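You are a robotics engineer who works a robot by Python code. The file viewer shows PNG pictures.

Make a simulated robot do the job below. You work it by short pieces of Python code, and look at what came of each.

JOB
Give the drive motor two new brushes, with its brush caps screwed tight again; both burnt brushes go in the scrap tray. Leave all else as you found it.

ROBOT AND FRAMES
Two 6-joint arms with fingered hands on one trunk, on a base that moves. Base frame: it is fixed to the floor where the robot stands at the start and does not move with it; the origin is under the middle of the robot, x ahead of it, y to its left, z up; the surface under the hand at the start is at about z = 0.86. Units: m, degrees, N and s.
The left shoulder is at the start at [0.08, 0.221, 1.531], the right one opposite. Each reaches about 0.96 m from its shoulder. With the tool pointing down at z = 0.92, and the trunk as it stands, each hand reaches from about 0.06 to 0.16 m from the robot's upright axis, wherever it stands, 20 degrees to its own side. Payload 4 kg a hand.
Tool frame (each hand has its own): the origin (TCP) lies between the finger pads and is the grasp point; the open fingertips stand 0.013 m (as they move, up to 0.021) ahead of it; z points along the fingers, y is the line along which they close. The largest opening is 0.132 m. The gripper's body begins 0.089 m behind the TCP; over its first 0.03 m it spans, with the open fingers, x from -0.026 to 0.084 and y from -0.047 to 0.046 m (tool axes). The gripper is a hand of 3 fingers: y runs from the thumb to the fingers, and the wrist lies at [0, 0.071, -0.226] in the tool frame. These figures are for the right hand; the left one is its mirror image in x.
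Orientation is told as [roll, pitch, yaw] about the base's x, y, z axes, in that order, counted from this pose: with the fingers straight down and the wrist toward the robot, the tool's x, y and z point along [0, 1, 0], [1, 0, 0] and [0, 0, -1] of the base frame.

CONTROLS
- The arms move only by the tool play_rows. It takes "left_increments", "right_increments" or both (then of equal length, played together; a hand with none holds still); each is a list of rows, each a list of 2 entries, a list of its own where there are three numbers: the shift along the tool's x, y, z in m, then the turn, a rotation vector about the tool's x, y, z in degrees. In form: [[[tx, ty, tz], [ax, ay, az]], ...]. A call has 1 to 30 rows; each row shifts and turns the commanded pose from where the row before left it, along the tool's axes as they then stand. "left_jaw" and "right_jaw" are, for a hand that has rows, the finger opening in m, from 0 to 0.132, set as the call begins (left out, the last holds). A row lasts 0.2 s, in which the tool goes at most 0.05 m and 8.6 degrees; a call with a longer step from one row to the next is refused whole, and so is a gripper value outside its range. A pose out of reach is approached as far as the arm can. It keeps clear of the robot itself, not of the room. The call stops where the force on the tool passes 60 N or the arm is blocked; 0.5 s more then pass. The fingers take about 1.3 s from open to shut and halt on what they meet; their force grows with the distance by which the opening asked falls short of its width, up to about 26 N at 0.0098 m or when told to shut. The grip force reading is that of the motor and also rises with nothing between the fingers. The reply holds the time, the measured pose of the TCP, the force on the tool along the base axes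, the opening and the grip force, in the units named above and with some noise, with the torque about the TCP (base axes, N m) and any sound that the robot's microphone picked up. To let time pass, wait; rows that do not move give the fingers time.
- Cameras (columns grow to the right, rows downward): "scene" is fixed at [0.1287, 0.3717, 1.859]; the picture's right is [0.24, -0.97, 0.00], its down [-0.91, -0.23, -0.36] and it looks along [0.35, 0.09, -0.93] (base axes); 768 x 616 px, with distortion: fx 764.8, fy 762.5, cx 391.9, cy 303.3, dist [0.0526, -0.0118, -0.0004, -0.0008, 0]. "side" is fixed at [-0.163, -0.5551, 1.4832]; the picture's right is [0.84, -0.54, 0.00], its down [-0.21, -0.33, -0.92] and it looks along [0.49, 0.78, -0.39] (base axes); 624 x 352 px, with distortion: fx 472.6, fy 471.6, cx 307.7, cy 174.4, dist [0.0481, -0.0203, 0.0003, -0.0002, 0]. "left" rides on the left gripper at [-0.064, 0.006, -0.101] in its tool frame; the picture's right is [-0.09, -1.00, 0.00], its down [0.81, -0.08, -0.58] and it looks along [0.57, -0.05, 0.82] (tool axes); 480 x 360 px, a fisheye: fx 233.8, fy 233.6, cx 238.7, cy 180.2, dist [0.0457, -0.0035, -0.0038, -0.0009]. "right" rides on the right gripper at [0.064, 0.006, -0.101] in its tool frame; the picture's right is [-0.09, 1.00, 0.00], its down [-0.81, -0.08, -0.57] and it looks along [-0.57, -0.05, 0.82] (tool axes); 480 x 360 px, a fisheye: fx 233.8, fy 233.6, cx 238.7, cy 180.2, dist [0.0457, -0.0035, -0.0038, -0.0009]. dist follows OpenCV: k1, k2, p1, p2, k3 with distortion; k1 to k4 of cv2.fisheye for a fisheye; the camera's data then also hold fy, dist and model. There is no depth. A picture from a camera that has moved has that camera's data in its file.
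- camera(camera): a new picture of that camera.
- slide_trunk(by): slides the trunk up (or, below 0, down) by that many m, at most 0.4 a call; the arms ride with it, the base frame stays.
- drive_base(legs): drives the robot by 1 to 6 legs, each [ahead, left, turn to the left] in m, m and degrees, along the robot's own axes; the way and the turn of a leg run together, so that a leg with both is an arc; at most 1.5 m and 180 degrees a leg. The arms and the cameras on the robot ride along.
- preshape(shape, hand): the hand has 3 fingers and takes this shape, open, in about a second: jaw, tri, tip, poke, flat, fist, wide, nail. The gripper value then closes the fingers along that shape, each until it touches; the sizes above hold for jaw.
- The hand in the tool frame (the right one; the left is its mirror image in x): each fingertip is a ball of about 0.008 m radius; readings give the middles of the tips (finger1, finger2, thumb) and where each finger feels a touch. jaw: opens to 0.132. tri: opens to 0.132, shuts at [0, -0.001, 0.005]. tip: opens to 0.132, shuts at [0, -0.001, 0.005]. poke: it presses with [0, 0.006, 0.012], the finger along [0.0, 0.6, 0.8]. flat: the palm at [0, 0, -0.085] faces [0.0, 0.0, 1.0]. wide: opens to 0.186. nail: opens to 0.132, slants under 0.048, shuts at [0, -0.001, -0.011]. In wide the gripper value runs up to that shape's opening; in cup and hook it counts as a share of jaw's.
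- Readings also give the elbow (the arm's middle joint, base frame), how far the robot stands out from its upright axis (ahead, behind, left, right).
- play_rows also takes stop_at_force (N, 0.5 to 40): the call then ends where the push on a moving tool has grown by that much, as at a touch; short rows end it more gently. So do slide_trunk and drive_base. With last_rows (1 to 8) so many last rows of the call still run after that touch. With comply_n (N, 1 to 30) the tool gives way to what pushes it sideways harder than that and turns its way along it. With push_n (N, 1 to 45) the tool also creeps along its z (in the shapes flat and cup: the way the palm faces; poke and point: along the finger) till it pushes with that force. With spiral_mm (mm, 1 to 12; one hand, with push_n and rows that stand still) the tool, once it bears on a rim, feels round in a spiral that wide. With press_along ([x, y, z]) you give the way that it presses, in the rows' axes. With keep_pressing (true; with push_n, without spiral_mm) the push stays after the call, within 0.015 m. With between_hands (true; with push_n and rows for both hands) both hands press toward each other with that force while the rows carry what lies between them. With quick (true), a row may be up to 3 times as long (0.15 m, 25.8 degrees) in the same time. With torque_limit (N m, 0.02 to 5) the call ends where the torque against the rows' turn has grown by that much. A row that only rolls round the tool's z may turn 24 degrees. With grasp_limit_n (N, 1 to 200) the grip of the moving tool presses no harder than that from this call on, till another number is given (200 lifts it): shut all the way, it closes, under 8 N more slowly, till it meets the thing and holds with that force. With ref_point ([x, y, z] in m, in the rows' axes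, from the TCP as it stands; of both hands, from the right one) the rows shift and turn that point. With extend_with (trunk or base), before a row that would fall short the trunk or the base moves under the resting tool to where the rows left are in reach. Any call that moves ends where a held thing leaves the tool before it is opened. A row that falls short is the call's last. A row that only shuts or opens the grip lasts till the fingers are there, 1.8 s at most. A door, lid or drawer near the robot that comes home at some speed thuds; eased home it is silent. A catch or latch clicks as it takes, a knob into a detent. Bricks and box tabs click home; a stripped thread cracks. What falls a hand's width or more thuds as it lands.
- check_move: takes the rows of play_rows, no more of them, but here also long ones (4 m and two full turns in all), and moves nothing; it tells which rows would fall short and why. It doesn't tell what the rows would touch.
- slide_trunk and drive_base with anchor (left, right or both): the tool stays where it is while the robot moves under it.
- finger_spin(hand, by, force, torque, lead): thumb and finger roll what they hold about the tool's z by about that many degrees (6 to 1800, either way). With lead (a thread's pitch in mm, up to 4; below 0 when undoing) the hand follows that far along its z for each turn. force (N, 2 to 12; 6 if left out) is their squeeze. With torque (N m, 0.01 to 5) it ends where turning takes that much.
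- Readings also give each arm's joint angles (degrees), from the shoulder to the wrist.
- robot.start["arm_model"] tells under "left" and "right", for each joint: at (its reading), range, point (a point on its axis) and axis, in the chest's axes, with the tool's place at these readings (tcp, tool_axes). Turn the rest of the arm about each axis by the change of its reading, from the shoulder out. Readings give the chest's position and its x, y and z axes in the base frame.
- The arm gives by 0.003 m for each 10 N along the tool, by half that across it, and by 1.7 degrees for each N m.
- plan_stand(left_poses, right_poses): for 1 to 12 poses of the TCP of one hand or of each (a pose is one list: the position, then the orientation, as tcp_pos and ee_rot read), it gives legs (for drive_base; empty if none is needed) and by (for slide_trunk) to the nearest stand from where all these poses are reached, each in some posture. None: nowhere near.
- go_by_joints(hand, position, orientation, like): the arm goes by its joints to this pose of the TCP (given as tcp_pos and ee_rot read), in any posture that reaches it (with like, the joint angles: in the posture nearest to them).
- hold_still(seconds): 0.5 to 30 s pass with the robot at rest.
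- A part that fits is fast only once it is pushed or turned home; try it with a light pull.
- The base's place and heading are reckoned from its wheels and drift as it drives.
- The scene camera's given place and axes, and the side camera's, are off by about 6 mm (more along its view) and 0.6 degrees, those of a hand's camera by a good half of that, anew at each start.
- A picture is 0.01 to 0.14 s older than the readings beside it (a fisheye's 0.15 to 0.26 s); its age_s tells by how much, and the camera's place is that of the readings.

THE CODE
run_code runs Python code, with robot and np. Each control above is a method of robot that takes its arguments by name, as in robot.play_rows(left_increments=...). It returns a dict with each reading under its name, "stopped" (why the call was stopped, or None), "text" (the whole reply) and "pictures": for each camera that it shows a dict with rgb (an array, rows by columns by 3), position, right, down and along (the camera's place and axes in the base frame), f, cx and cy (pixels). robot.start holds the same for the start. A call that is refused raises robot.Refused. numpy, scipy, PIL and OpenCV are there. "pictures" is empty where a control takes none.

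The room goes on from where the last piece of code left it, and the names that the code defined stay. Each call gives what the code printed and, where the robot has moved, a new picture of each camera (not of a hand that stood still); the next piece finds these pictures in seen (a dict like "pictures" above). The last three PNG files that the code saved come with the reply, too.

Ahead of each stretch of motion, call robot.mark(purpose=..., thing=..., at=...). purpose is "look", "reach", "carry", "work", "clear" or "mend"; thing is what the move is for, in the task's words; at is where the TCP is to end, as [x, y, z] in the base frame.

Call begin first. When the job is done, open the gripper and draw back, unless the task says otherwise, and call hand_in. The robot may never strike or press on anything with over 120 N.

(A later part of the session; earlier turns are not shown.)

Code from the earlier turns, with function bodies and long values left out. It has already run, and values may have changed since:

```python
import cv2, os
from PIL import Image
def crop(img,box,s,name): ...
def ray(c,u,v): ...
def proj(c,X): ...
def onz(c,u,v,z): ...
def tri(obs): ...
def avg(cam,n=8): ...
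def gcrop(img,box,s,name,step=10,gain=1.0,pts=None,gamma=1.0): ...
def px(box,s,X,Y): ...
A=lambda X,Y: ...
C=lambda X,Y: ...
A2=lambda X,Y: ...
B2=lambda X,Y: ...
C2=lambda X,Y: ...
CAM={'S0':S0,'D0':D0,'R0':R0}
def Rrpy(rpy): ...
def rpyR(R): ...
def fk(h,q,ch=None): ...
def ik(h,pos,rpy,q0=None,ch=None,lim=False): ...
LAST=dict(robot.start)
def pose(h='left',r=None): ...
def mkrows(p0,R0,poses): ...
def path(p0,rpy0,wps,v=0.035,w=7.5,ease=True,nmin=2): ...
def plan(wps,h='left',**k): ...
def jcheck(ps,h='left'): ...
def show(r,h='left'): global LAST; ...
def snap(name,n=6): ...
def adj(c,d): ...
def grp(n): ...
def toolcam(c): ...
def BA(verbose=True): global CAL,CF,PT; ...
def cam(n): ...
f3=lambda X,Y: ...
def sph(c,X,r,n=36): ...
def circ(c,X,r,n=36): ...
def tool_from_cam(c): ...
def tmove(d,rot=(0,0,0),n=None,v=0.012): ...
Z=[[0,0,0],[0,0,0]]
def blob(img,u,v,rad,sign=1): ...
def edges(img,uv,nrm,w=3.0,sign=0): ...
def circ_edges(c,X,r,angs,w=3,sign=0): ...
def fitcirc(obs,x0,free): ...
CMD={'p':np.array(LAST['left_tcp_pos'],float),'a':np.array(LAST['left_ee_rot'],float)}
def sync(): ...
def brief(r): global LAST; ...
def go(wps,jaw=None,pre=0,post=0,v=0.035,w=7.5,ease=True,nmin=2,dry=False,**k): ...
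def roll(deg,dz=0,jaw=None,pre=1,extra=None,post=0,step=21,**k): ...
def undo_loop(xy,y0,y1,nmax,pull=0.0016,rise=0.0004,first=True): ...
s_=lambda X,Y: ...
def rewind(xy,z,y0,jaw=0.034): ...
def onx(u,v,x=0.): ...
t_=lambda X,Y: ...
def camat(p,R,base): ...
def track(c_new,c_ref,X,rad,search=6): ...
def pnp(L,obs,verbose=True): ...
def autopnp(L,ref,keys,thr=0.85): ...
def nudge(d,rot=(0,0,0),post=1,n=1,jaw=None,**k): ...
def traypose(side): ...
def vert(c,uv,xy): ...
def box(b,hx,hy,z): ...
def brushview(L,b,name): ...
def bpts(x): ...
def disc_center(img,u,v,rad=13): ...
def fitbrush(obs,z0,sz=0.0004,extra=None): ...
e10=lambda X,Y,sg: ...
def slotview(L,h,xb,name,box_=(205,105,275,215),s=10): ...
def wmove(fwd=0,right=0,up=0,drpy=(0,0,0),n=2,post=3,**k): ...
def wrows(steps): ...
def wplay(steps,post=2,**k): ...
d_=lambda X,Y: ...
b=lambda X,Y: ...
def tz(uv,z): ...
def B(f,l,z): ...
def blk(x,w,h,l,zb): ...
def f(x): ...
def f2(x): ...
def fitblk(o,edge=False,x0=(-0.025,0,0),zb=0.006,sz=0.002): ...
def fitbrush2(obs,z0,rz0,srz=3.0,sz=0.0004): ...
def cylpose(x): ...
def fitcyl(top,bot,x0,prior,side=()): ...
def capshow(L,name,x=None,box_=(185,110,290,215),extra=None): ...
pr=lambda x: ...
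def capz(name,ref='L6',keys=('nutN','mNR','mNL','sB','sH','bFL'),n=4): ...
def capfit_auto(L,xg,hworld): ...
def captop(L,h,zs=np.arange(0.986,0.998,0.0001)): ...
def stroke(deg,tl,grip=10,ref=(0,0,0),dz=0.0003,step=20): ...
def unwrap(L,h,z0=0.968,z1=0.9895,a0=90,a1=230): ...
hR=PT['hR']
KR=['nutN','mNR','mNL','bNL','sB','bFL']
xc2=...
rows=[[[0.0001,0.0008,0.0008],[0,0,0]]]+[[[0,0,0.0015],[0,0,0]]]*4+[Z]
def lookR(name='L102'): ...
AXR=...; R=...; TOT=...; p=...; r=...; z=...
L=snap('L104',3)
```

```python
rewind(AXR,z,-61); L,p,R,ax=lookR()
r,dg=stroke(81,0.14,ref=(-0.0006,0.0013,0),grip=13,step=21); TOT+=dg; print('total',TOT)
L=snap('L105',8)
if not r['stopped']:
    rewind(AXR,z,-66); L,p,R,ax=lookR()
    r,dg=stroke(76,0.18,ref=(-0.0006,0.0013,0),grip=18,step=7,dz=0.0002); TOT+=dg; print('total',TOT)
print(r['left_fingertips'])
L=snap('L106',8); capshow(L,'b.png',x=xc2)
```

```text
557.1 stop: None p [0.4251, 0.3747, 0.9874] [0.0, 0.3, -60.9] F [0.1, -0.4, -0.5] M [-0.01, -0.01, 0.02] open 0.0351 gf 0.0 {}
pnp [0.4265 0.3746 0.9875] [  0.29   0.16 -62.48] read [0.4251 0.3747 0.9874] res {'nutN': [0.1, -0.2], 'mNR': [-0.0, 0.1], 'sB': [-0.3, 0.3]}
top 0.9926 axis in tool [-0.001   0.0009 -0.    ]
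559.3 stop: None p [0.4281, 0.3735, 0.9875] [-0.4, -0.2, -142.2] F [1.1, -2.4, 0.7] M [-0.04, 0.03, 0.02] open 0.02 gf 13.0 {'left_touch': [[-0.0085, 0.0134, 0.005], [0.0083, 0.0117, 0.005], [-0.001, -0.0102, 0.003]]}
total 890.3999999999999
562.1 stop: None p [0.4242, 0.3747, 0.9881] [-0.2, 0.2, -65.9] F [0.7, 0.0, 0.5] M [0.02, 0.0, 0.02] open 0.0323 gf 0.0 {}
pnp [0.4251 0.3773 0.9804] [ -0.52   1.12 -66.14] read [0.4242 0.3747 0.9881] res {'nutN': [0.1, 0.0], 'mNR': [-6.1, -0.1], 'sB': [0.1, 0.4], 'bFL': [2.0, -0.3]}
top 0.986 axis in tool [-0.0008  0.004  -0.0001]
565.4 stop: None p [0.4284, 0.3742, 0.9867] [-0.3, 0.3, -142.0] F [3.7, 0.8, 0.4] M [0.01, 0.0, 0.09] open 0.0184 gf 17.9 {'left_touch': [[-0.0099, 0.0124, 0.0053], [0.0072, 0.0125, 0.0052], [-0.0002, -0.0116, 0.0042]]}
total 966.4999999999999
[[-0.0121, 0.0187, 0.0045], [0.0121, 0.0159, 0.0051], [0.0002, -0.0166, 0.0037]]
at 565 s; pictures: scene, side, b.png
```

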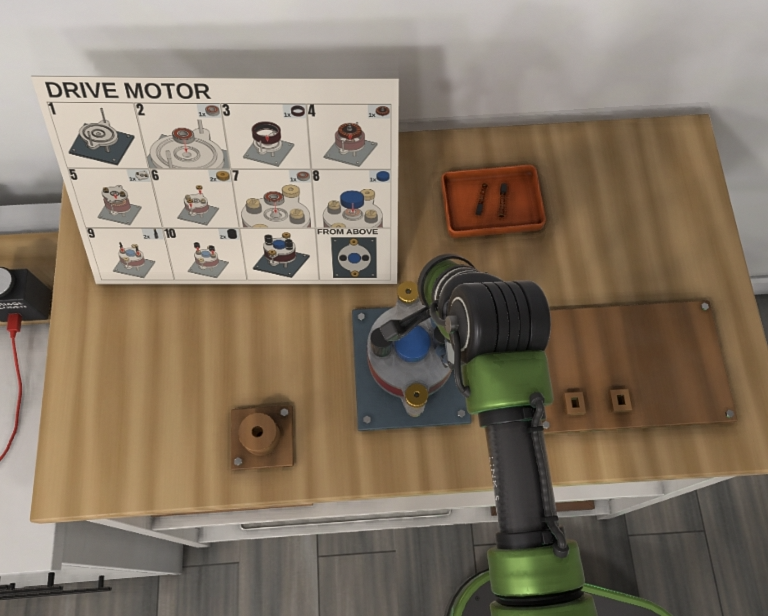

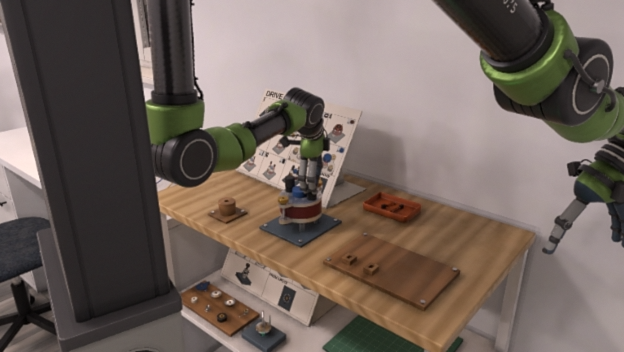

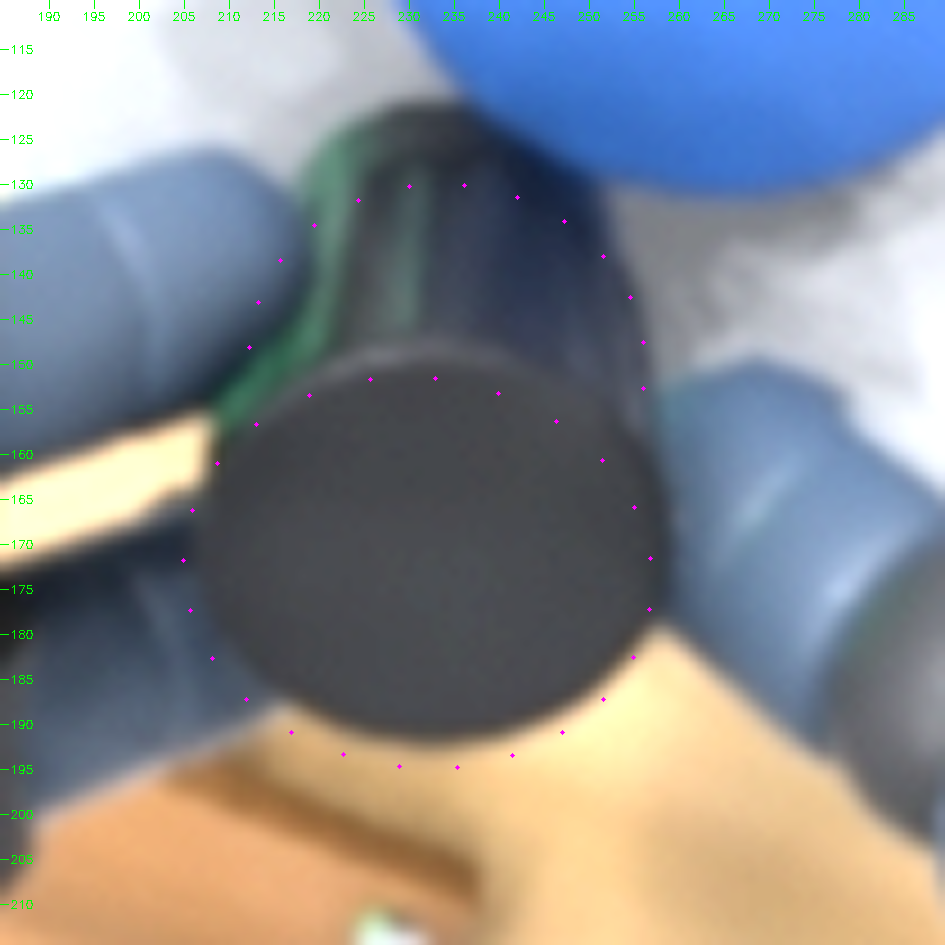

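```python
rewind(AXR+[0.0005,0],z,-82,jaw=0.033)
r,dg=stroke(60,0.19,ref=(-0.0003,0.0013,0),grip=19,step=4,dz=0.0001); TOT+=dg; print('total',TOT,dg)
print(r['left_fingertips'])
L=snap('L107',8); capshow(L,'b.png',x=xc2)
```

```text
567.9 stop: None p [0.4251, 0.3754, 0.9858] [-0.2, 0.3, -81.9] F [-0.5, 0.0, -0.4] M [-0.01, 0.0, 0.02] open 0.0321 gf 0.1 {}
571.1 stop: stopped in row 8 (left hand): the torque grew by the amount asked; the commanded pose is now the measured one p [0.4257, 0.3764, 0.9866] [0.0, 0.1, -104.1] F [0.1, 1.4, 0.4] M [0.01, 0.01, 0.18] open 0.0193 gf 19.1 {'left_touch': [[-0.0089, 0.0131, 0.005], [0.0084, 0.0131, 0.0045], [-0.0001, -0.0107, 0.0023]], 'stopped in row 8 (left hand)': 'the torque grew by the amount asked; the commanded pose is now the measured one'}
total 988.6999999999998 22.19999999999999
[[-0.0112, 0.0178, 0.0048], [0.0113, 0.0162, 0.0038], [-0.0004, -0.017, 0.0026]]
at 571 s; pictures: scene, left, side, b.png
```

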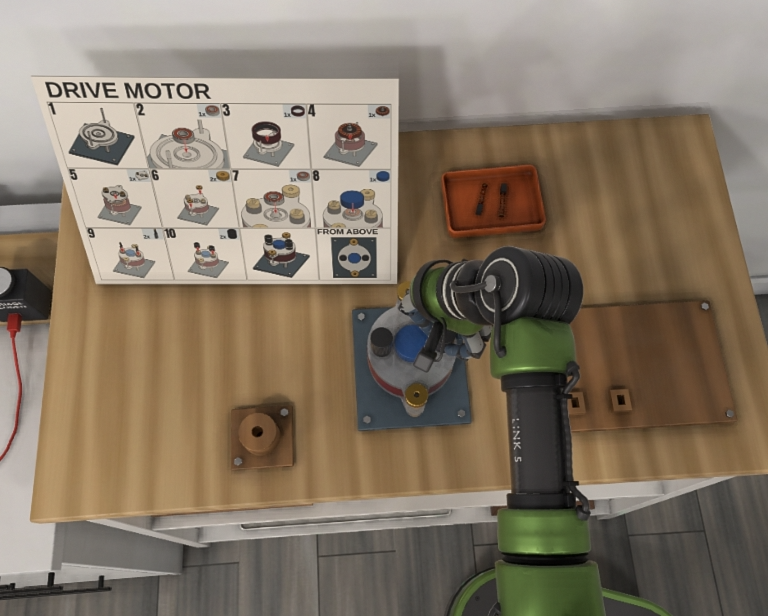

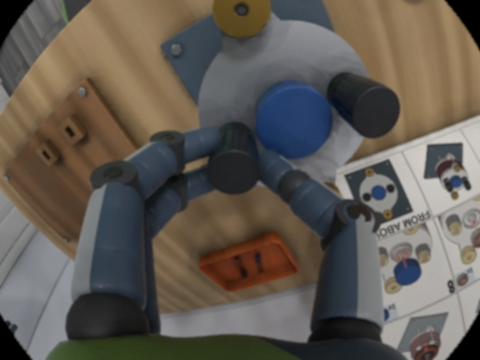

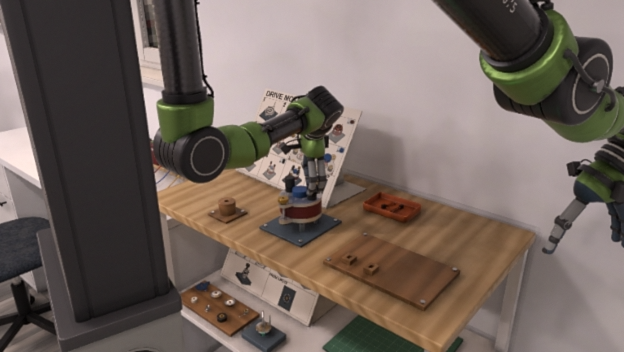

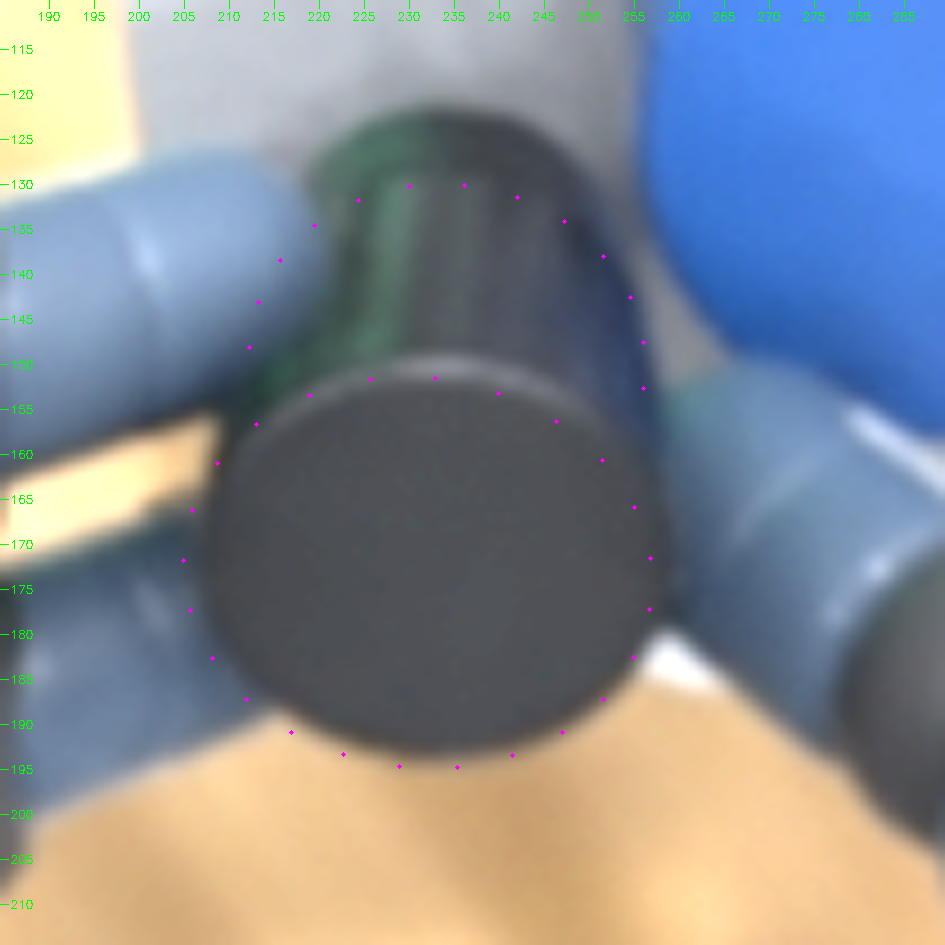

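```python
y0=LAST['left_ee_rot'][2]
r=brief(robot.play_rows(left_increments=[[[0,0,0],[0,0,2.0]]]*5,torque_limit=0.07,ref_point=[0,0.0013,0]))
if r['stopped']: sync()
else: CMD['a']=CMD['a']+[0,0,-10]
print(y0-r['left_ee_rot'][2],r['left_fingertips'])
L=snap('L108',12)
ims=[]
for k in ['L107','L108']:
    Lk=CAM[k]; autopnp(Lk,'L22',['nutN','mNR','bNL'],thr=0.6)
    u=unwrap(Lk,hR,a0=105,a1=225); ims.append(np.clip((u-10)*5,0,255).astype(np.uint8))
Image.fromarray(cv2.resize(np.vstack(ims),None,fx=2,fy=2)).save('a.png')
```

```text
572.1 stop: stopped in row 3 (left hand): the torque grew by the amount asked; the commanded pose is now the measured one p [0.4261, 0.3764, 0.9865] [-0.2, -0.3, -105.9] F [0.4, -0.3, 0.2] M [-0.01, 0.02, 0.2] open 0.0194 gf 18.8 {'left_touch': [[-0.0094, 0.0129, 0.0055], [0.0079, 0.0126, 0.0041], [-0.0003, -0.0109, 0.0034]], 'stopped in row 3 (left hand)': 'the torque grew by the amount asked; the commanded pose is now the measured one'}
1.8000000000000114 [[-0.0112, 0.0178, 0.0048], [0.0113, 0.0162, 0.0038], [-0.0004, -0.017, 0.0026]]
pnp [0.4265 0.3752 0.9862] [  -0.07    0.01 -104.88] read [0.4257 0.3764 0.9866] res {'nutN': [0.1, 0.1], 'mNR': [-0.1, 0.2], 'bNL': [-0.1, -0.4]}
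pnp [0.4269 0.3755 0.9854] [  -0.27   -0.3  -106.16] read [0.4261 0.3764 0.9865] res {'nutN': [-0.0, 0.1], 'mNR': [0.1, 0.0], 'bNL': [-0.2, -0.2]}
at 572 s; pictures: scene, side, a.png
```

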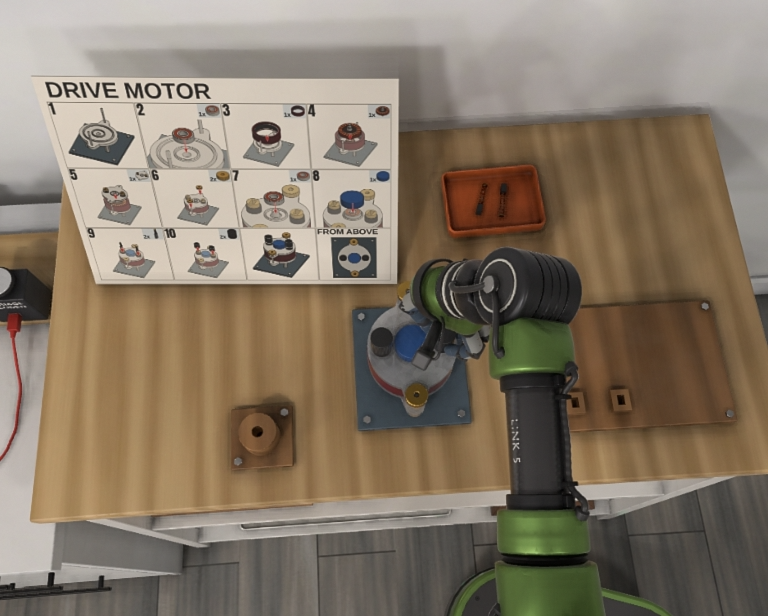

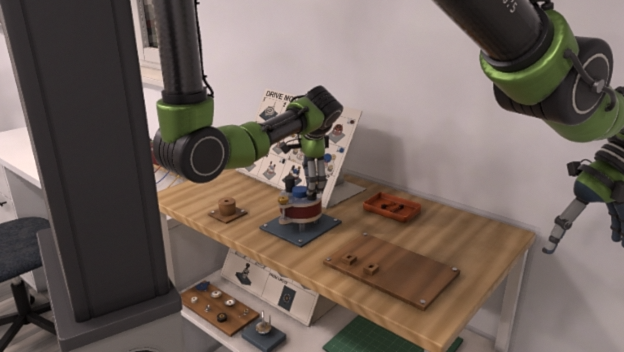

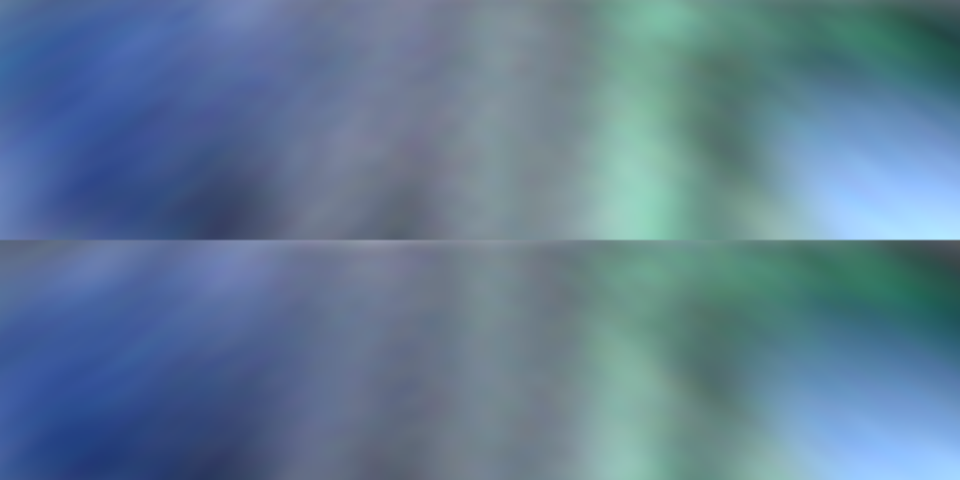

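```python
p0=CMD['p'].copy()
WP=[(p0+[0,0,0.035],[0,0,-106]),([0.395,0.335,1.075],[0,0,-108]),([0.355,0.265,1.10],[0,0,-110])]
ps=path(CMD['p'],CMD['a'],[(np.array(p,float),np.array(a,float)) for p,a in WP],v=0.03); jcheck(ps)
ck=robot.check_move(left_increments=mkrows(CMD['p'],Rrpy(CMD['a']),ps))['text']; print(len(ps),ck)
if 'every row is in reach' in ck:
    robot.mark(purpose='clear',thing='brush cap',at=[0.355,0.265,1.10])
    r=brief(robot.play_rows(left_increments=[Z],left_jaw=0.034))
    r=go(WP[:1],v=0.02,ease=False)
    r=go(WP[1:],v=0.03,jaw=0.12,post=3)
    L=snap('L109',8); Image.fromarray(cv2.resize(np.clip(L['rgb'].astype(np.float32)*1.5,0,255).astype(np.uint8),None,fx=2,fy=2,interpolation=cv2.INTER_CUBIC)).save('a.png')
    D=avg('side',10); S=avg('scene',8)
    f=lambda im,b,s,g: cv2.resize(np.clip(im[b[1]:b[3],b[0]:b[2]].astype(np.float32)*g,0,255).astype(np.uint8),None,fx=s,fy=s,interpolation=cv2.INTER_CUBIC)
    Image.fromarray(np.hstack([f(CAM['D0']['rgb'],(270,160,330,215),10,1.8),f(D['rgb'],(270,160,330,215),10,1.8)])).save('b.png')
    Image.fromarray(np.hstack([CAM['S0']['rgb'],S['rgb']])).save('c.png')
```

```text
[0.4261 0.3764 0.9966] [  -0.   -0. -106.] [  15.7   -6.3    0.   106.   -33.9  -78.4 -121.1] 0.0
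[0.4261 0.3764 1.0167] [  -0.   -0. -106.] [  15.7   -6.2    0.   109.2  -33.6  -81.  -122.9] 0.0
[0.4218 0.3709 1.0398] [   0.    0. -106.] [  15.    -6.6    0.   113.5  -33.5  -84.4 -124.8] 0.0
[0.4086 0.3539 1.0604] [   0.    0. -107.] [  12.7   -8.6    0.   119.   -33.9  -88.  -125.6] 0.0
[0.3946 0.3344 1.0754] [   0.    0. -108.] [   9.7  -10.9    0.   123.6  -34.7  -91.1 -125.3] 0.0
[0.3824 0.3149 1.0862] [   0.    0. -109.] [   6.3  -12.8    0.   127.2  -35.7  -93.9 -124.2] 0.0
[0.3696 0.2925 1.0949] [   0.    0. -109.] [   1.9  -14.7    0.   130.3  -37.1  -97.  -122.1] 0.0
[0.3597 0.2741 1.099 ] [   0.    0. -110.] [  -2.1  -16.2    0.   132.3  -38.4  -99.3 -119.8] 0.0
[0.355 0.265 1.1  ] [   0.    0. -110.] [  -4.2  -16.9    0.   133.   -39.  -100.3 -118.5] 0.0
9 every row is in reach
left fingertips at the last pose, as now bent (base frame): [[0.337, 0.251, 1.094], [0.36, 0.245, 1.095], [0.361, 0.28, 1.096]]
573.2 stop: None p [0.426, 0.3766, 0.9869] [-0.2, -0.3, -106.3] F [0.3, 0.3, 0.5] M [0.0, 0.0, 0.02] open 0.0352 gf 0.1 {'left_mean force': [0.24, -0.08, 0.04]}
574.1 stop: None p [0.426, 0.3743, 1.0186] [0.2, 0.2, -106.2] F [1.3, 0.1, -0.2] M [-0.02, 0.02, 0.01] open 0.034 gf 0.1 {}
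576.4 stop: None p [0.3543, 0.2634, 1.0962] [0.3, 0.1, -110.3] F [-0.1, 0.7, -0.1] M [0.01, 0.01, -0.02] open 0.1206 gf 0.0 {'left_mean force': [0.0, -0.09, -0.15]}
at 576 s; pictures: scene, left, side, a.png, b.png, c.png
```

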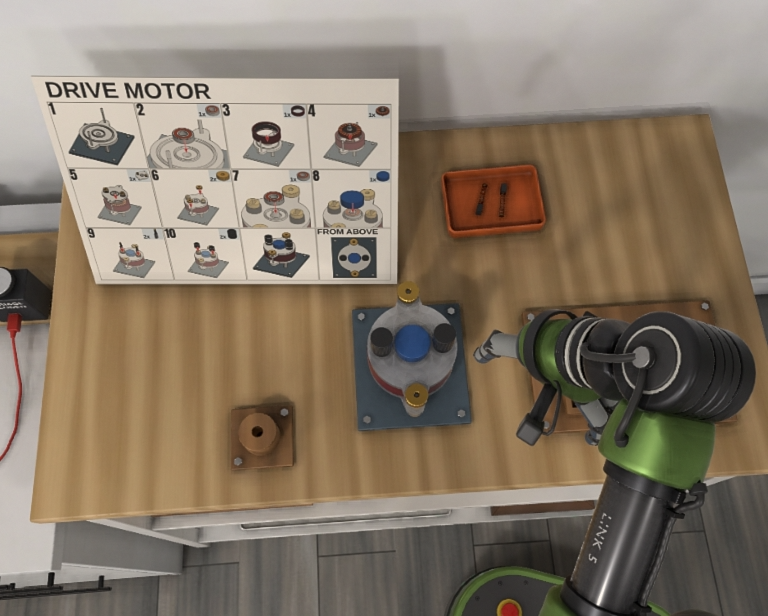

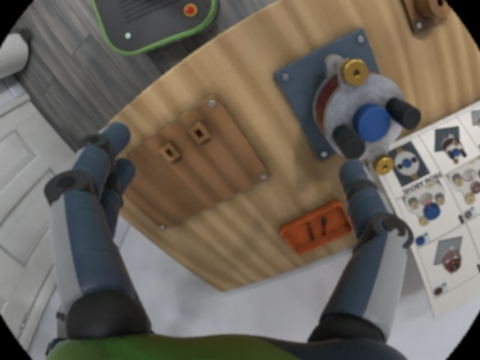

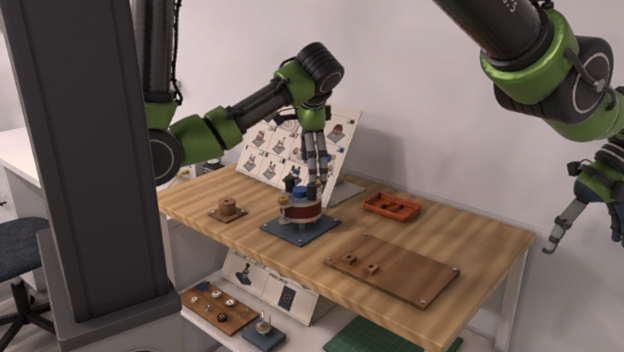

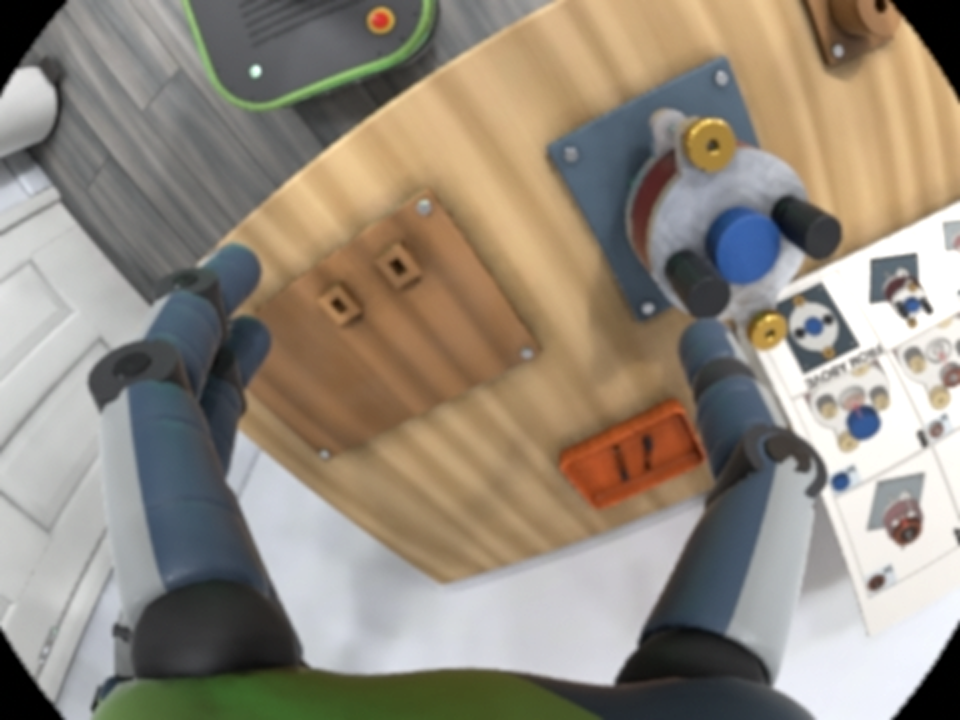

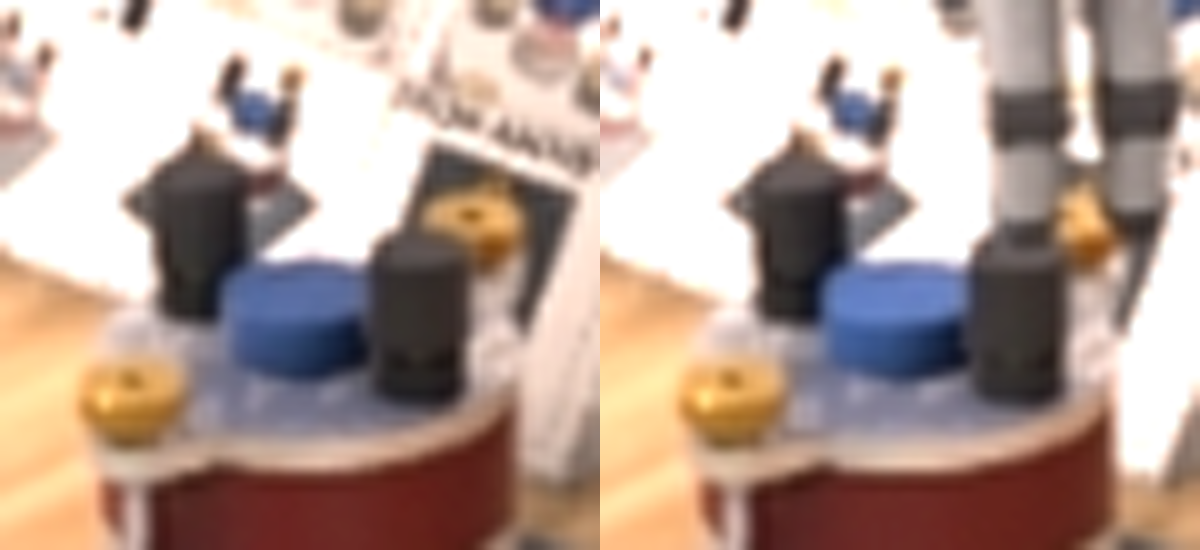

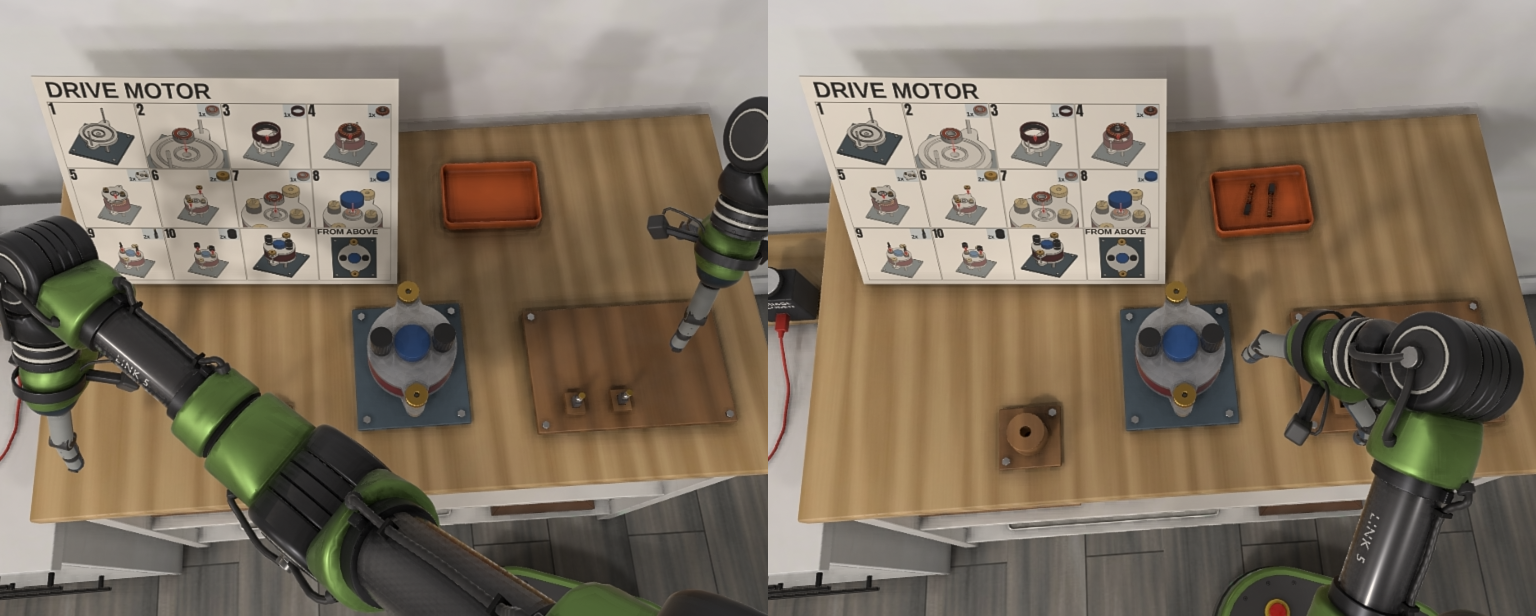

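Request:
hand_in()

```text
Handed in.
```

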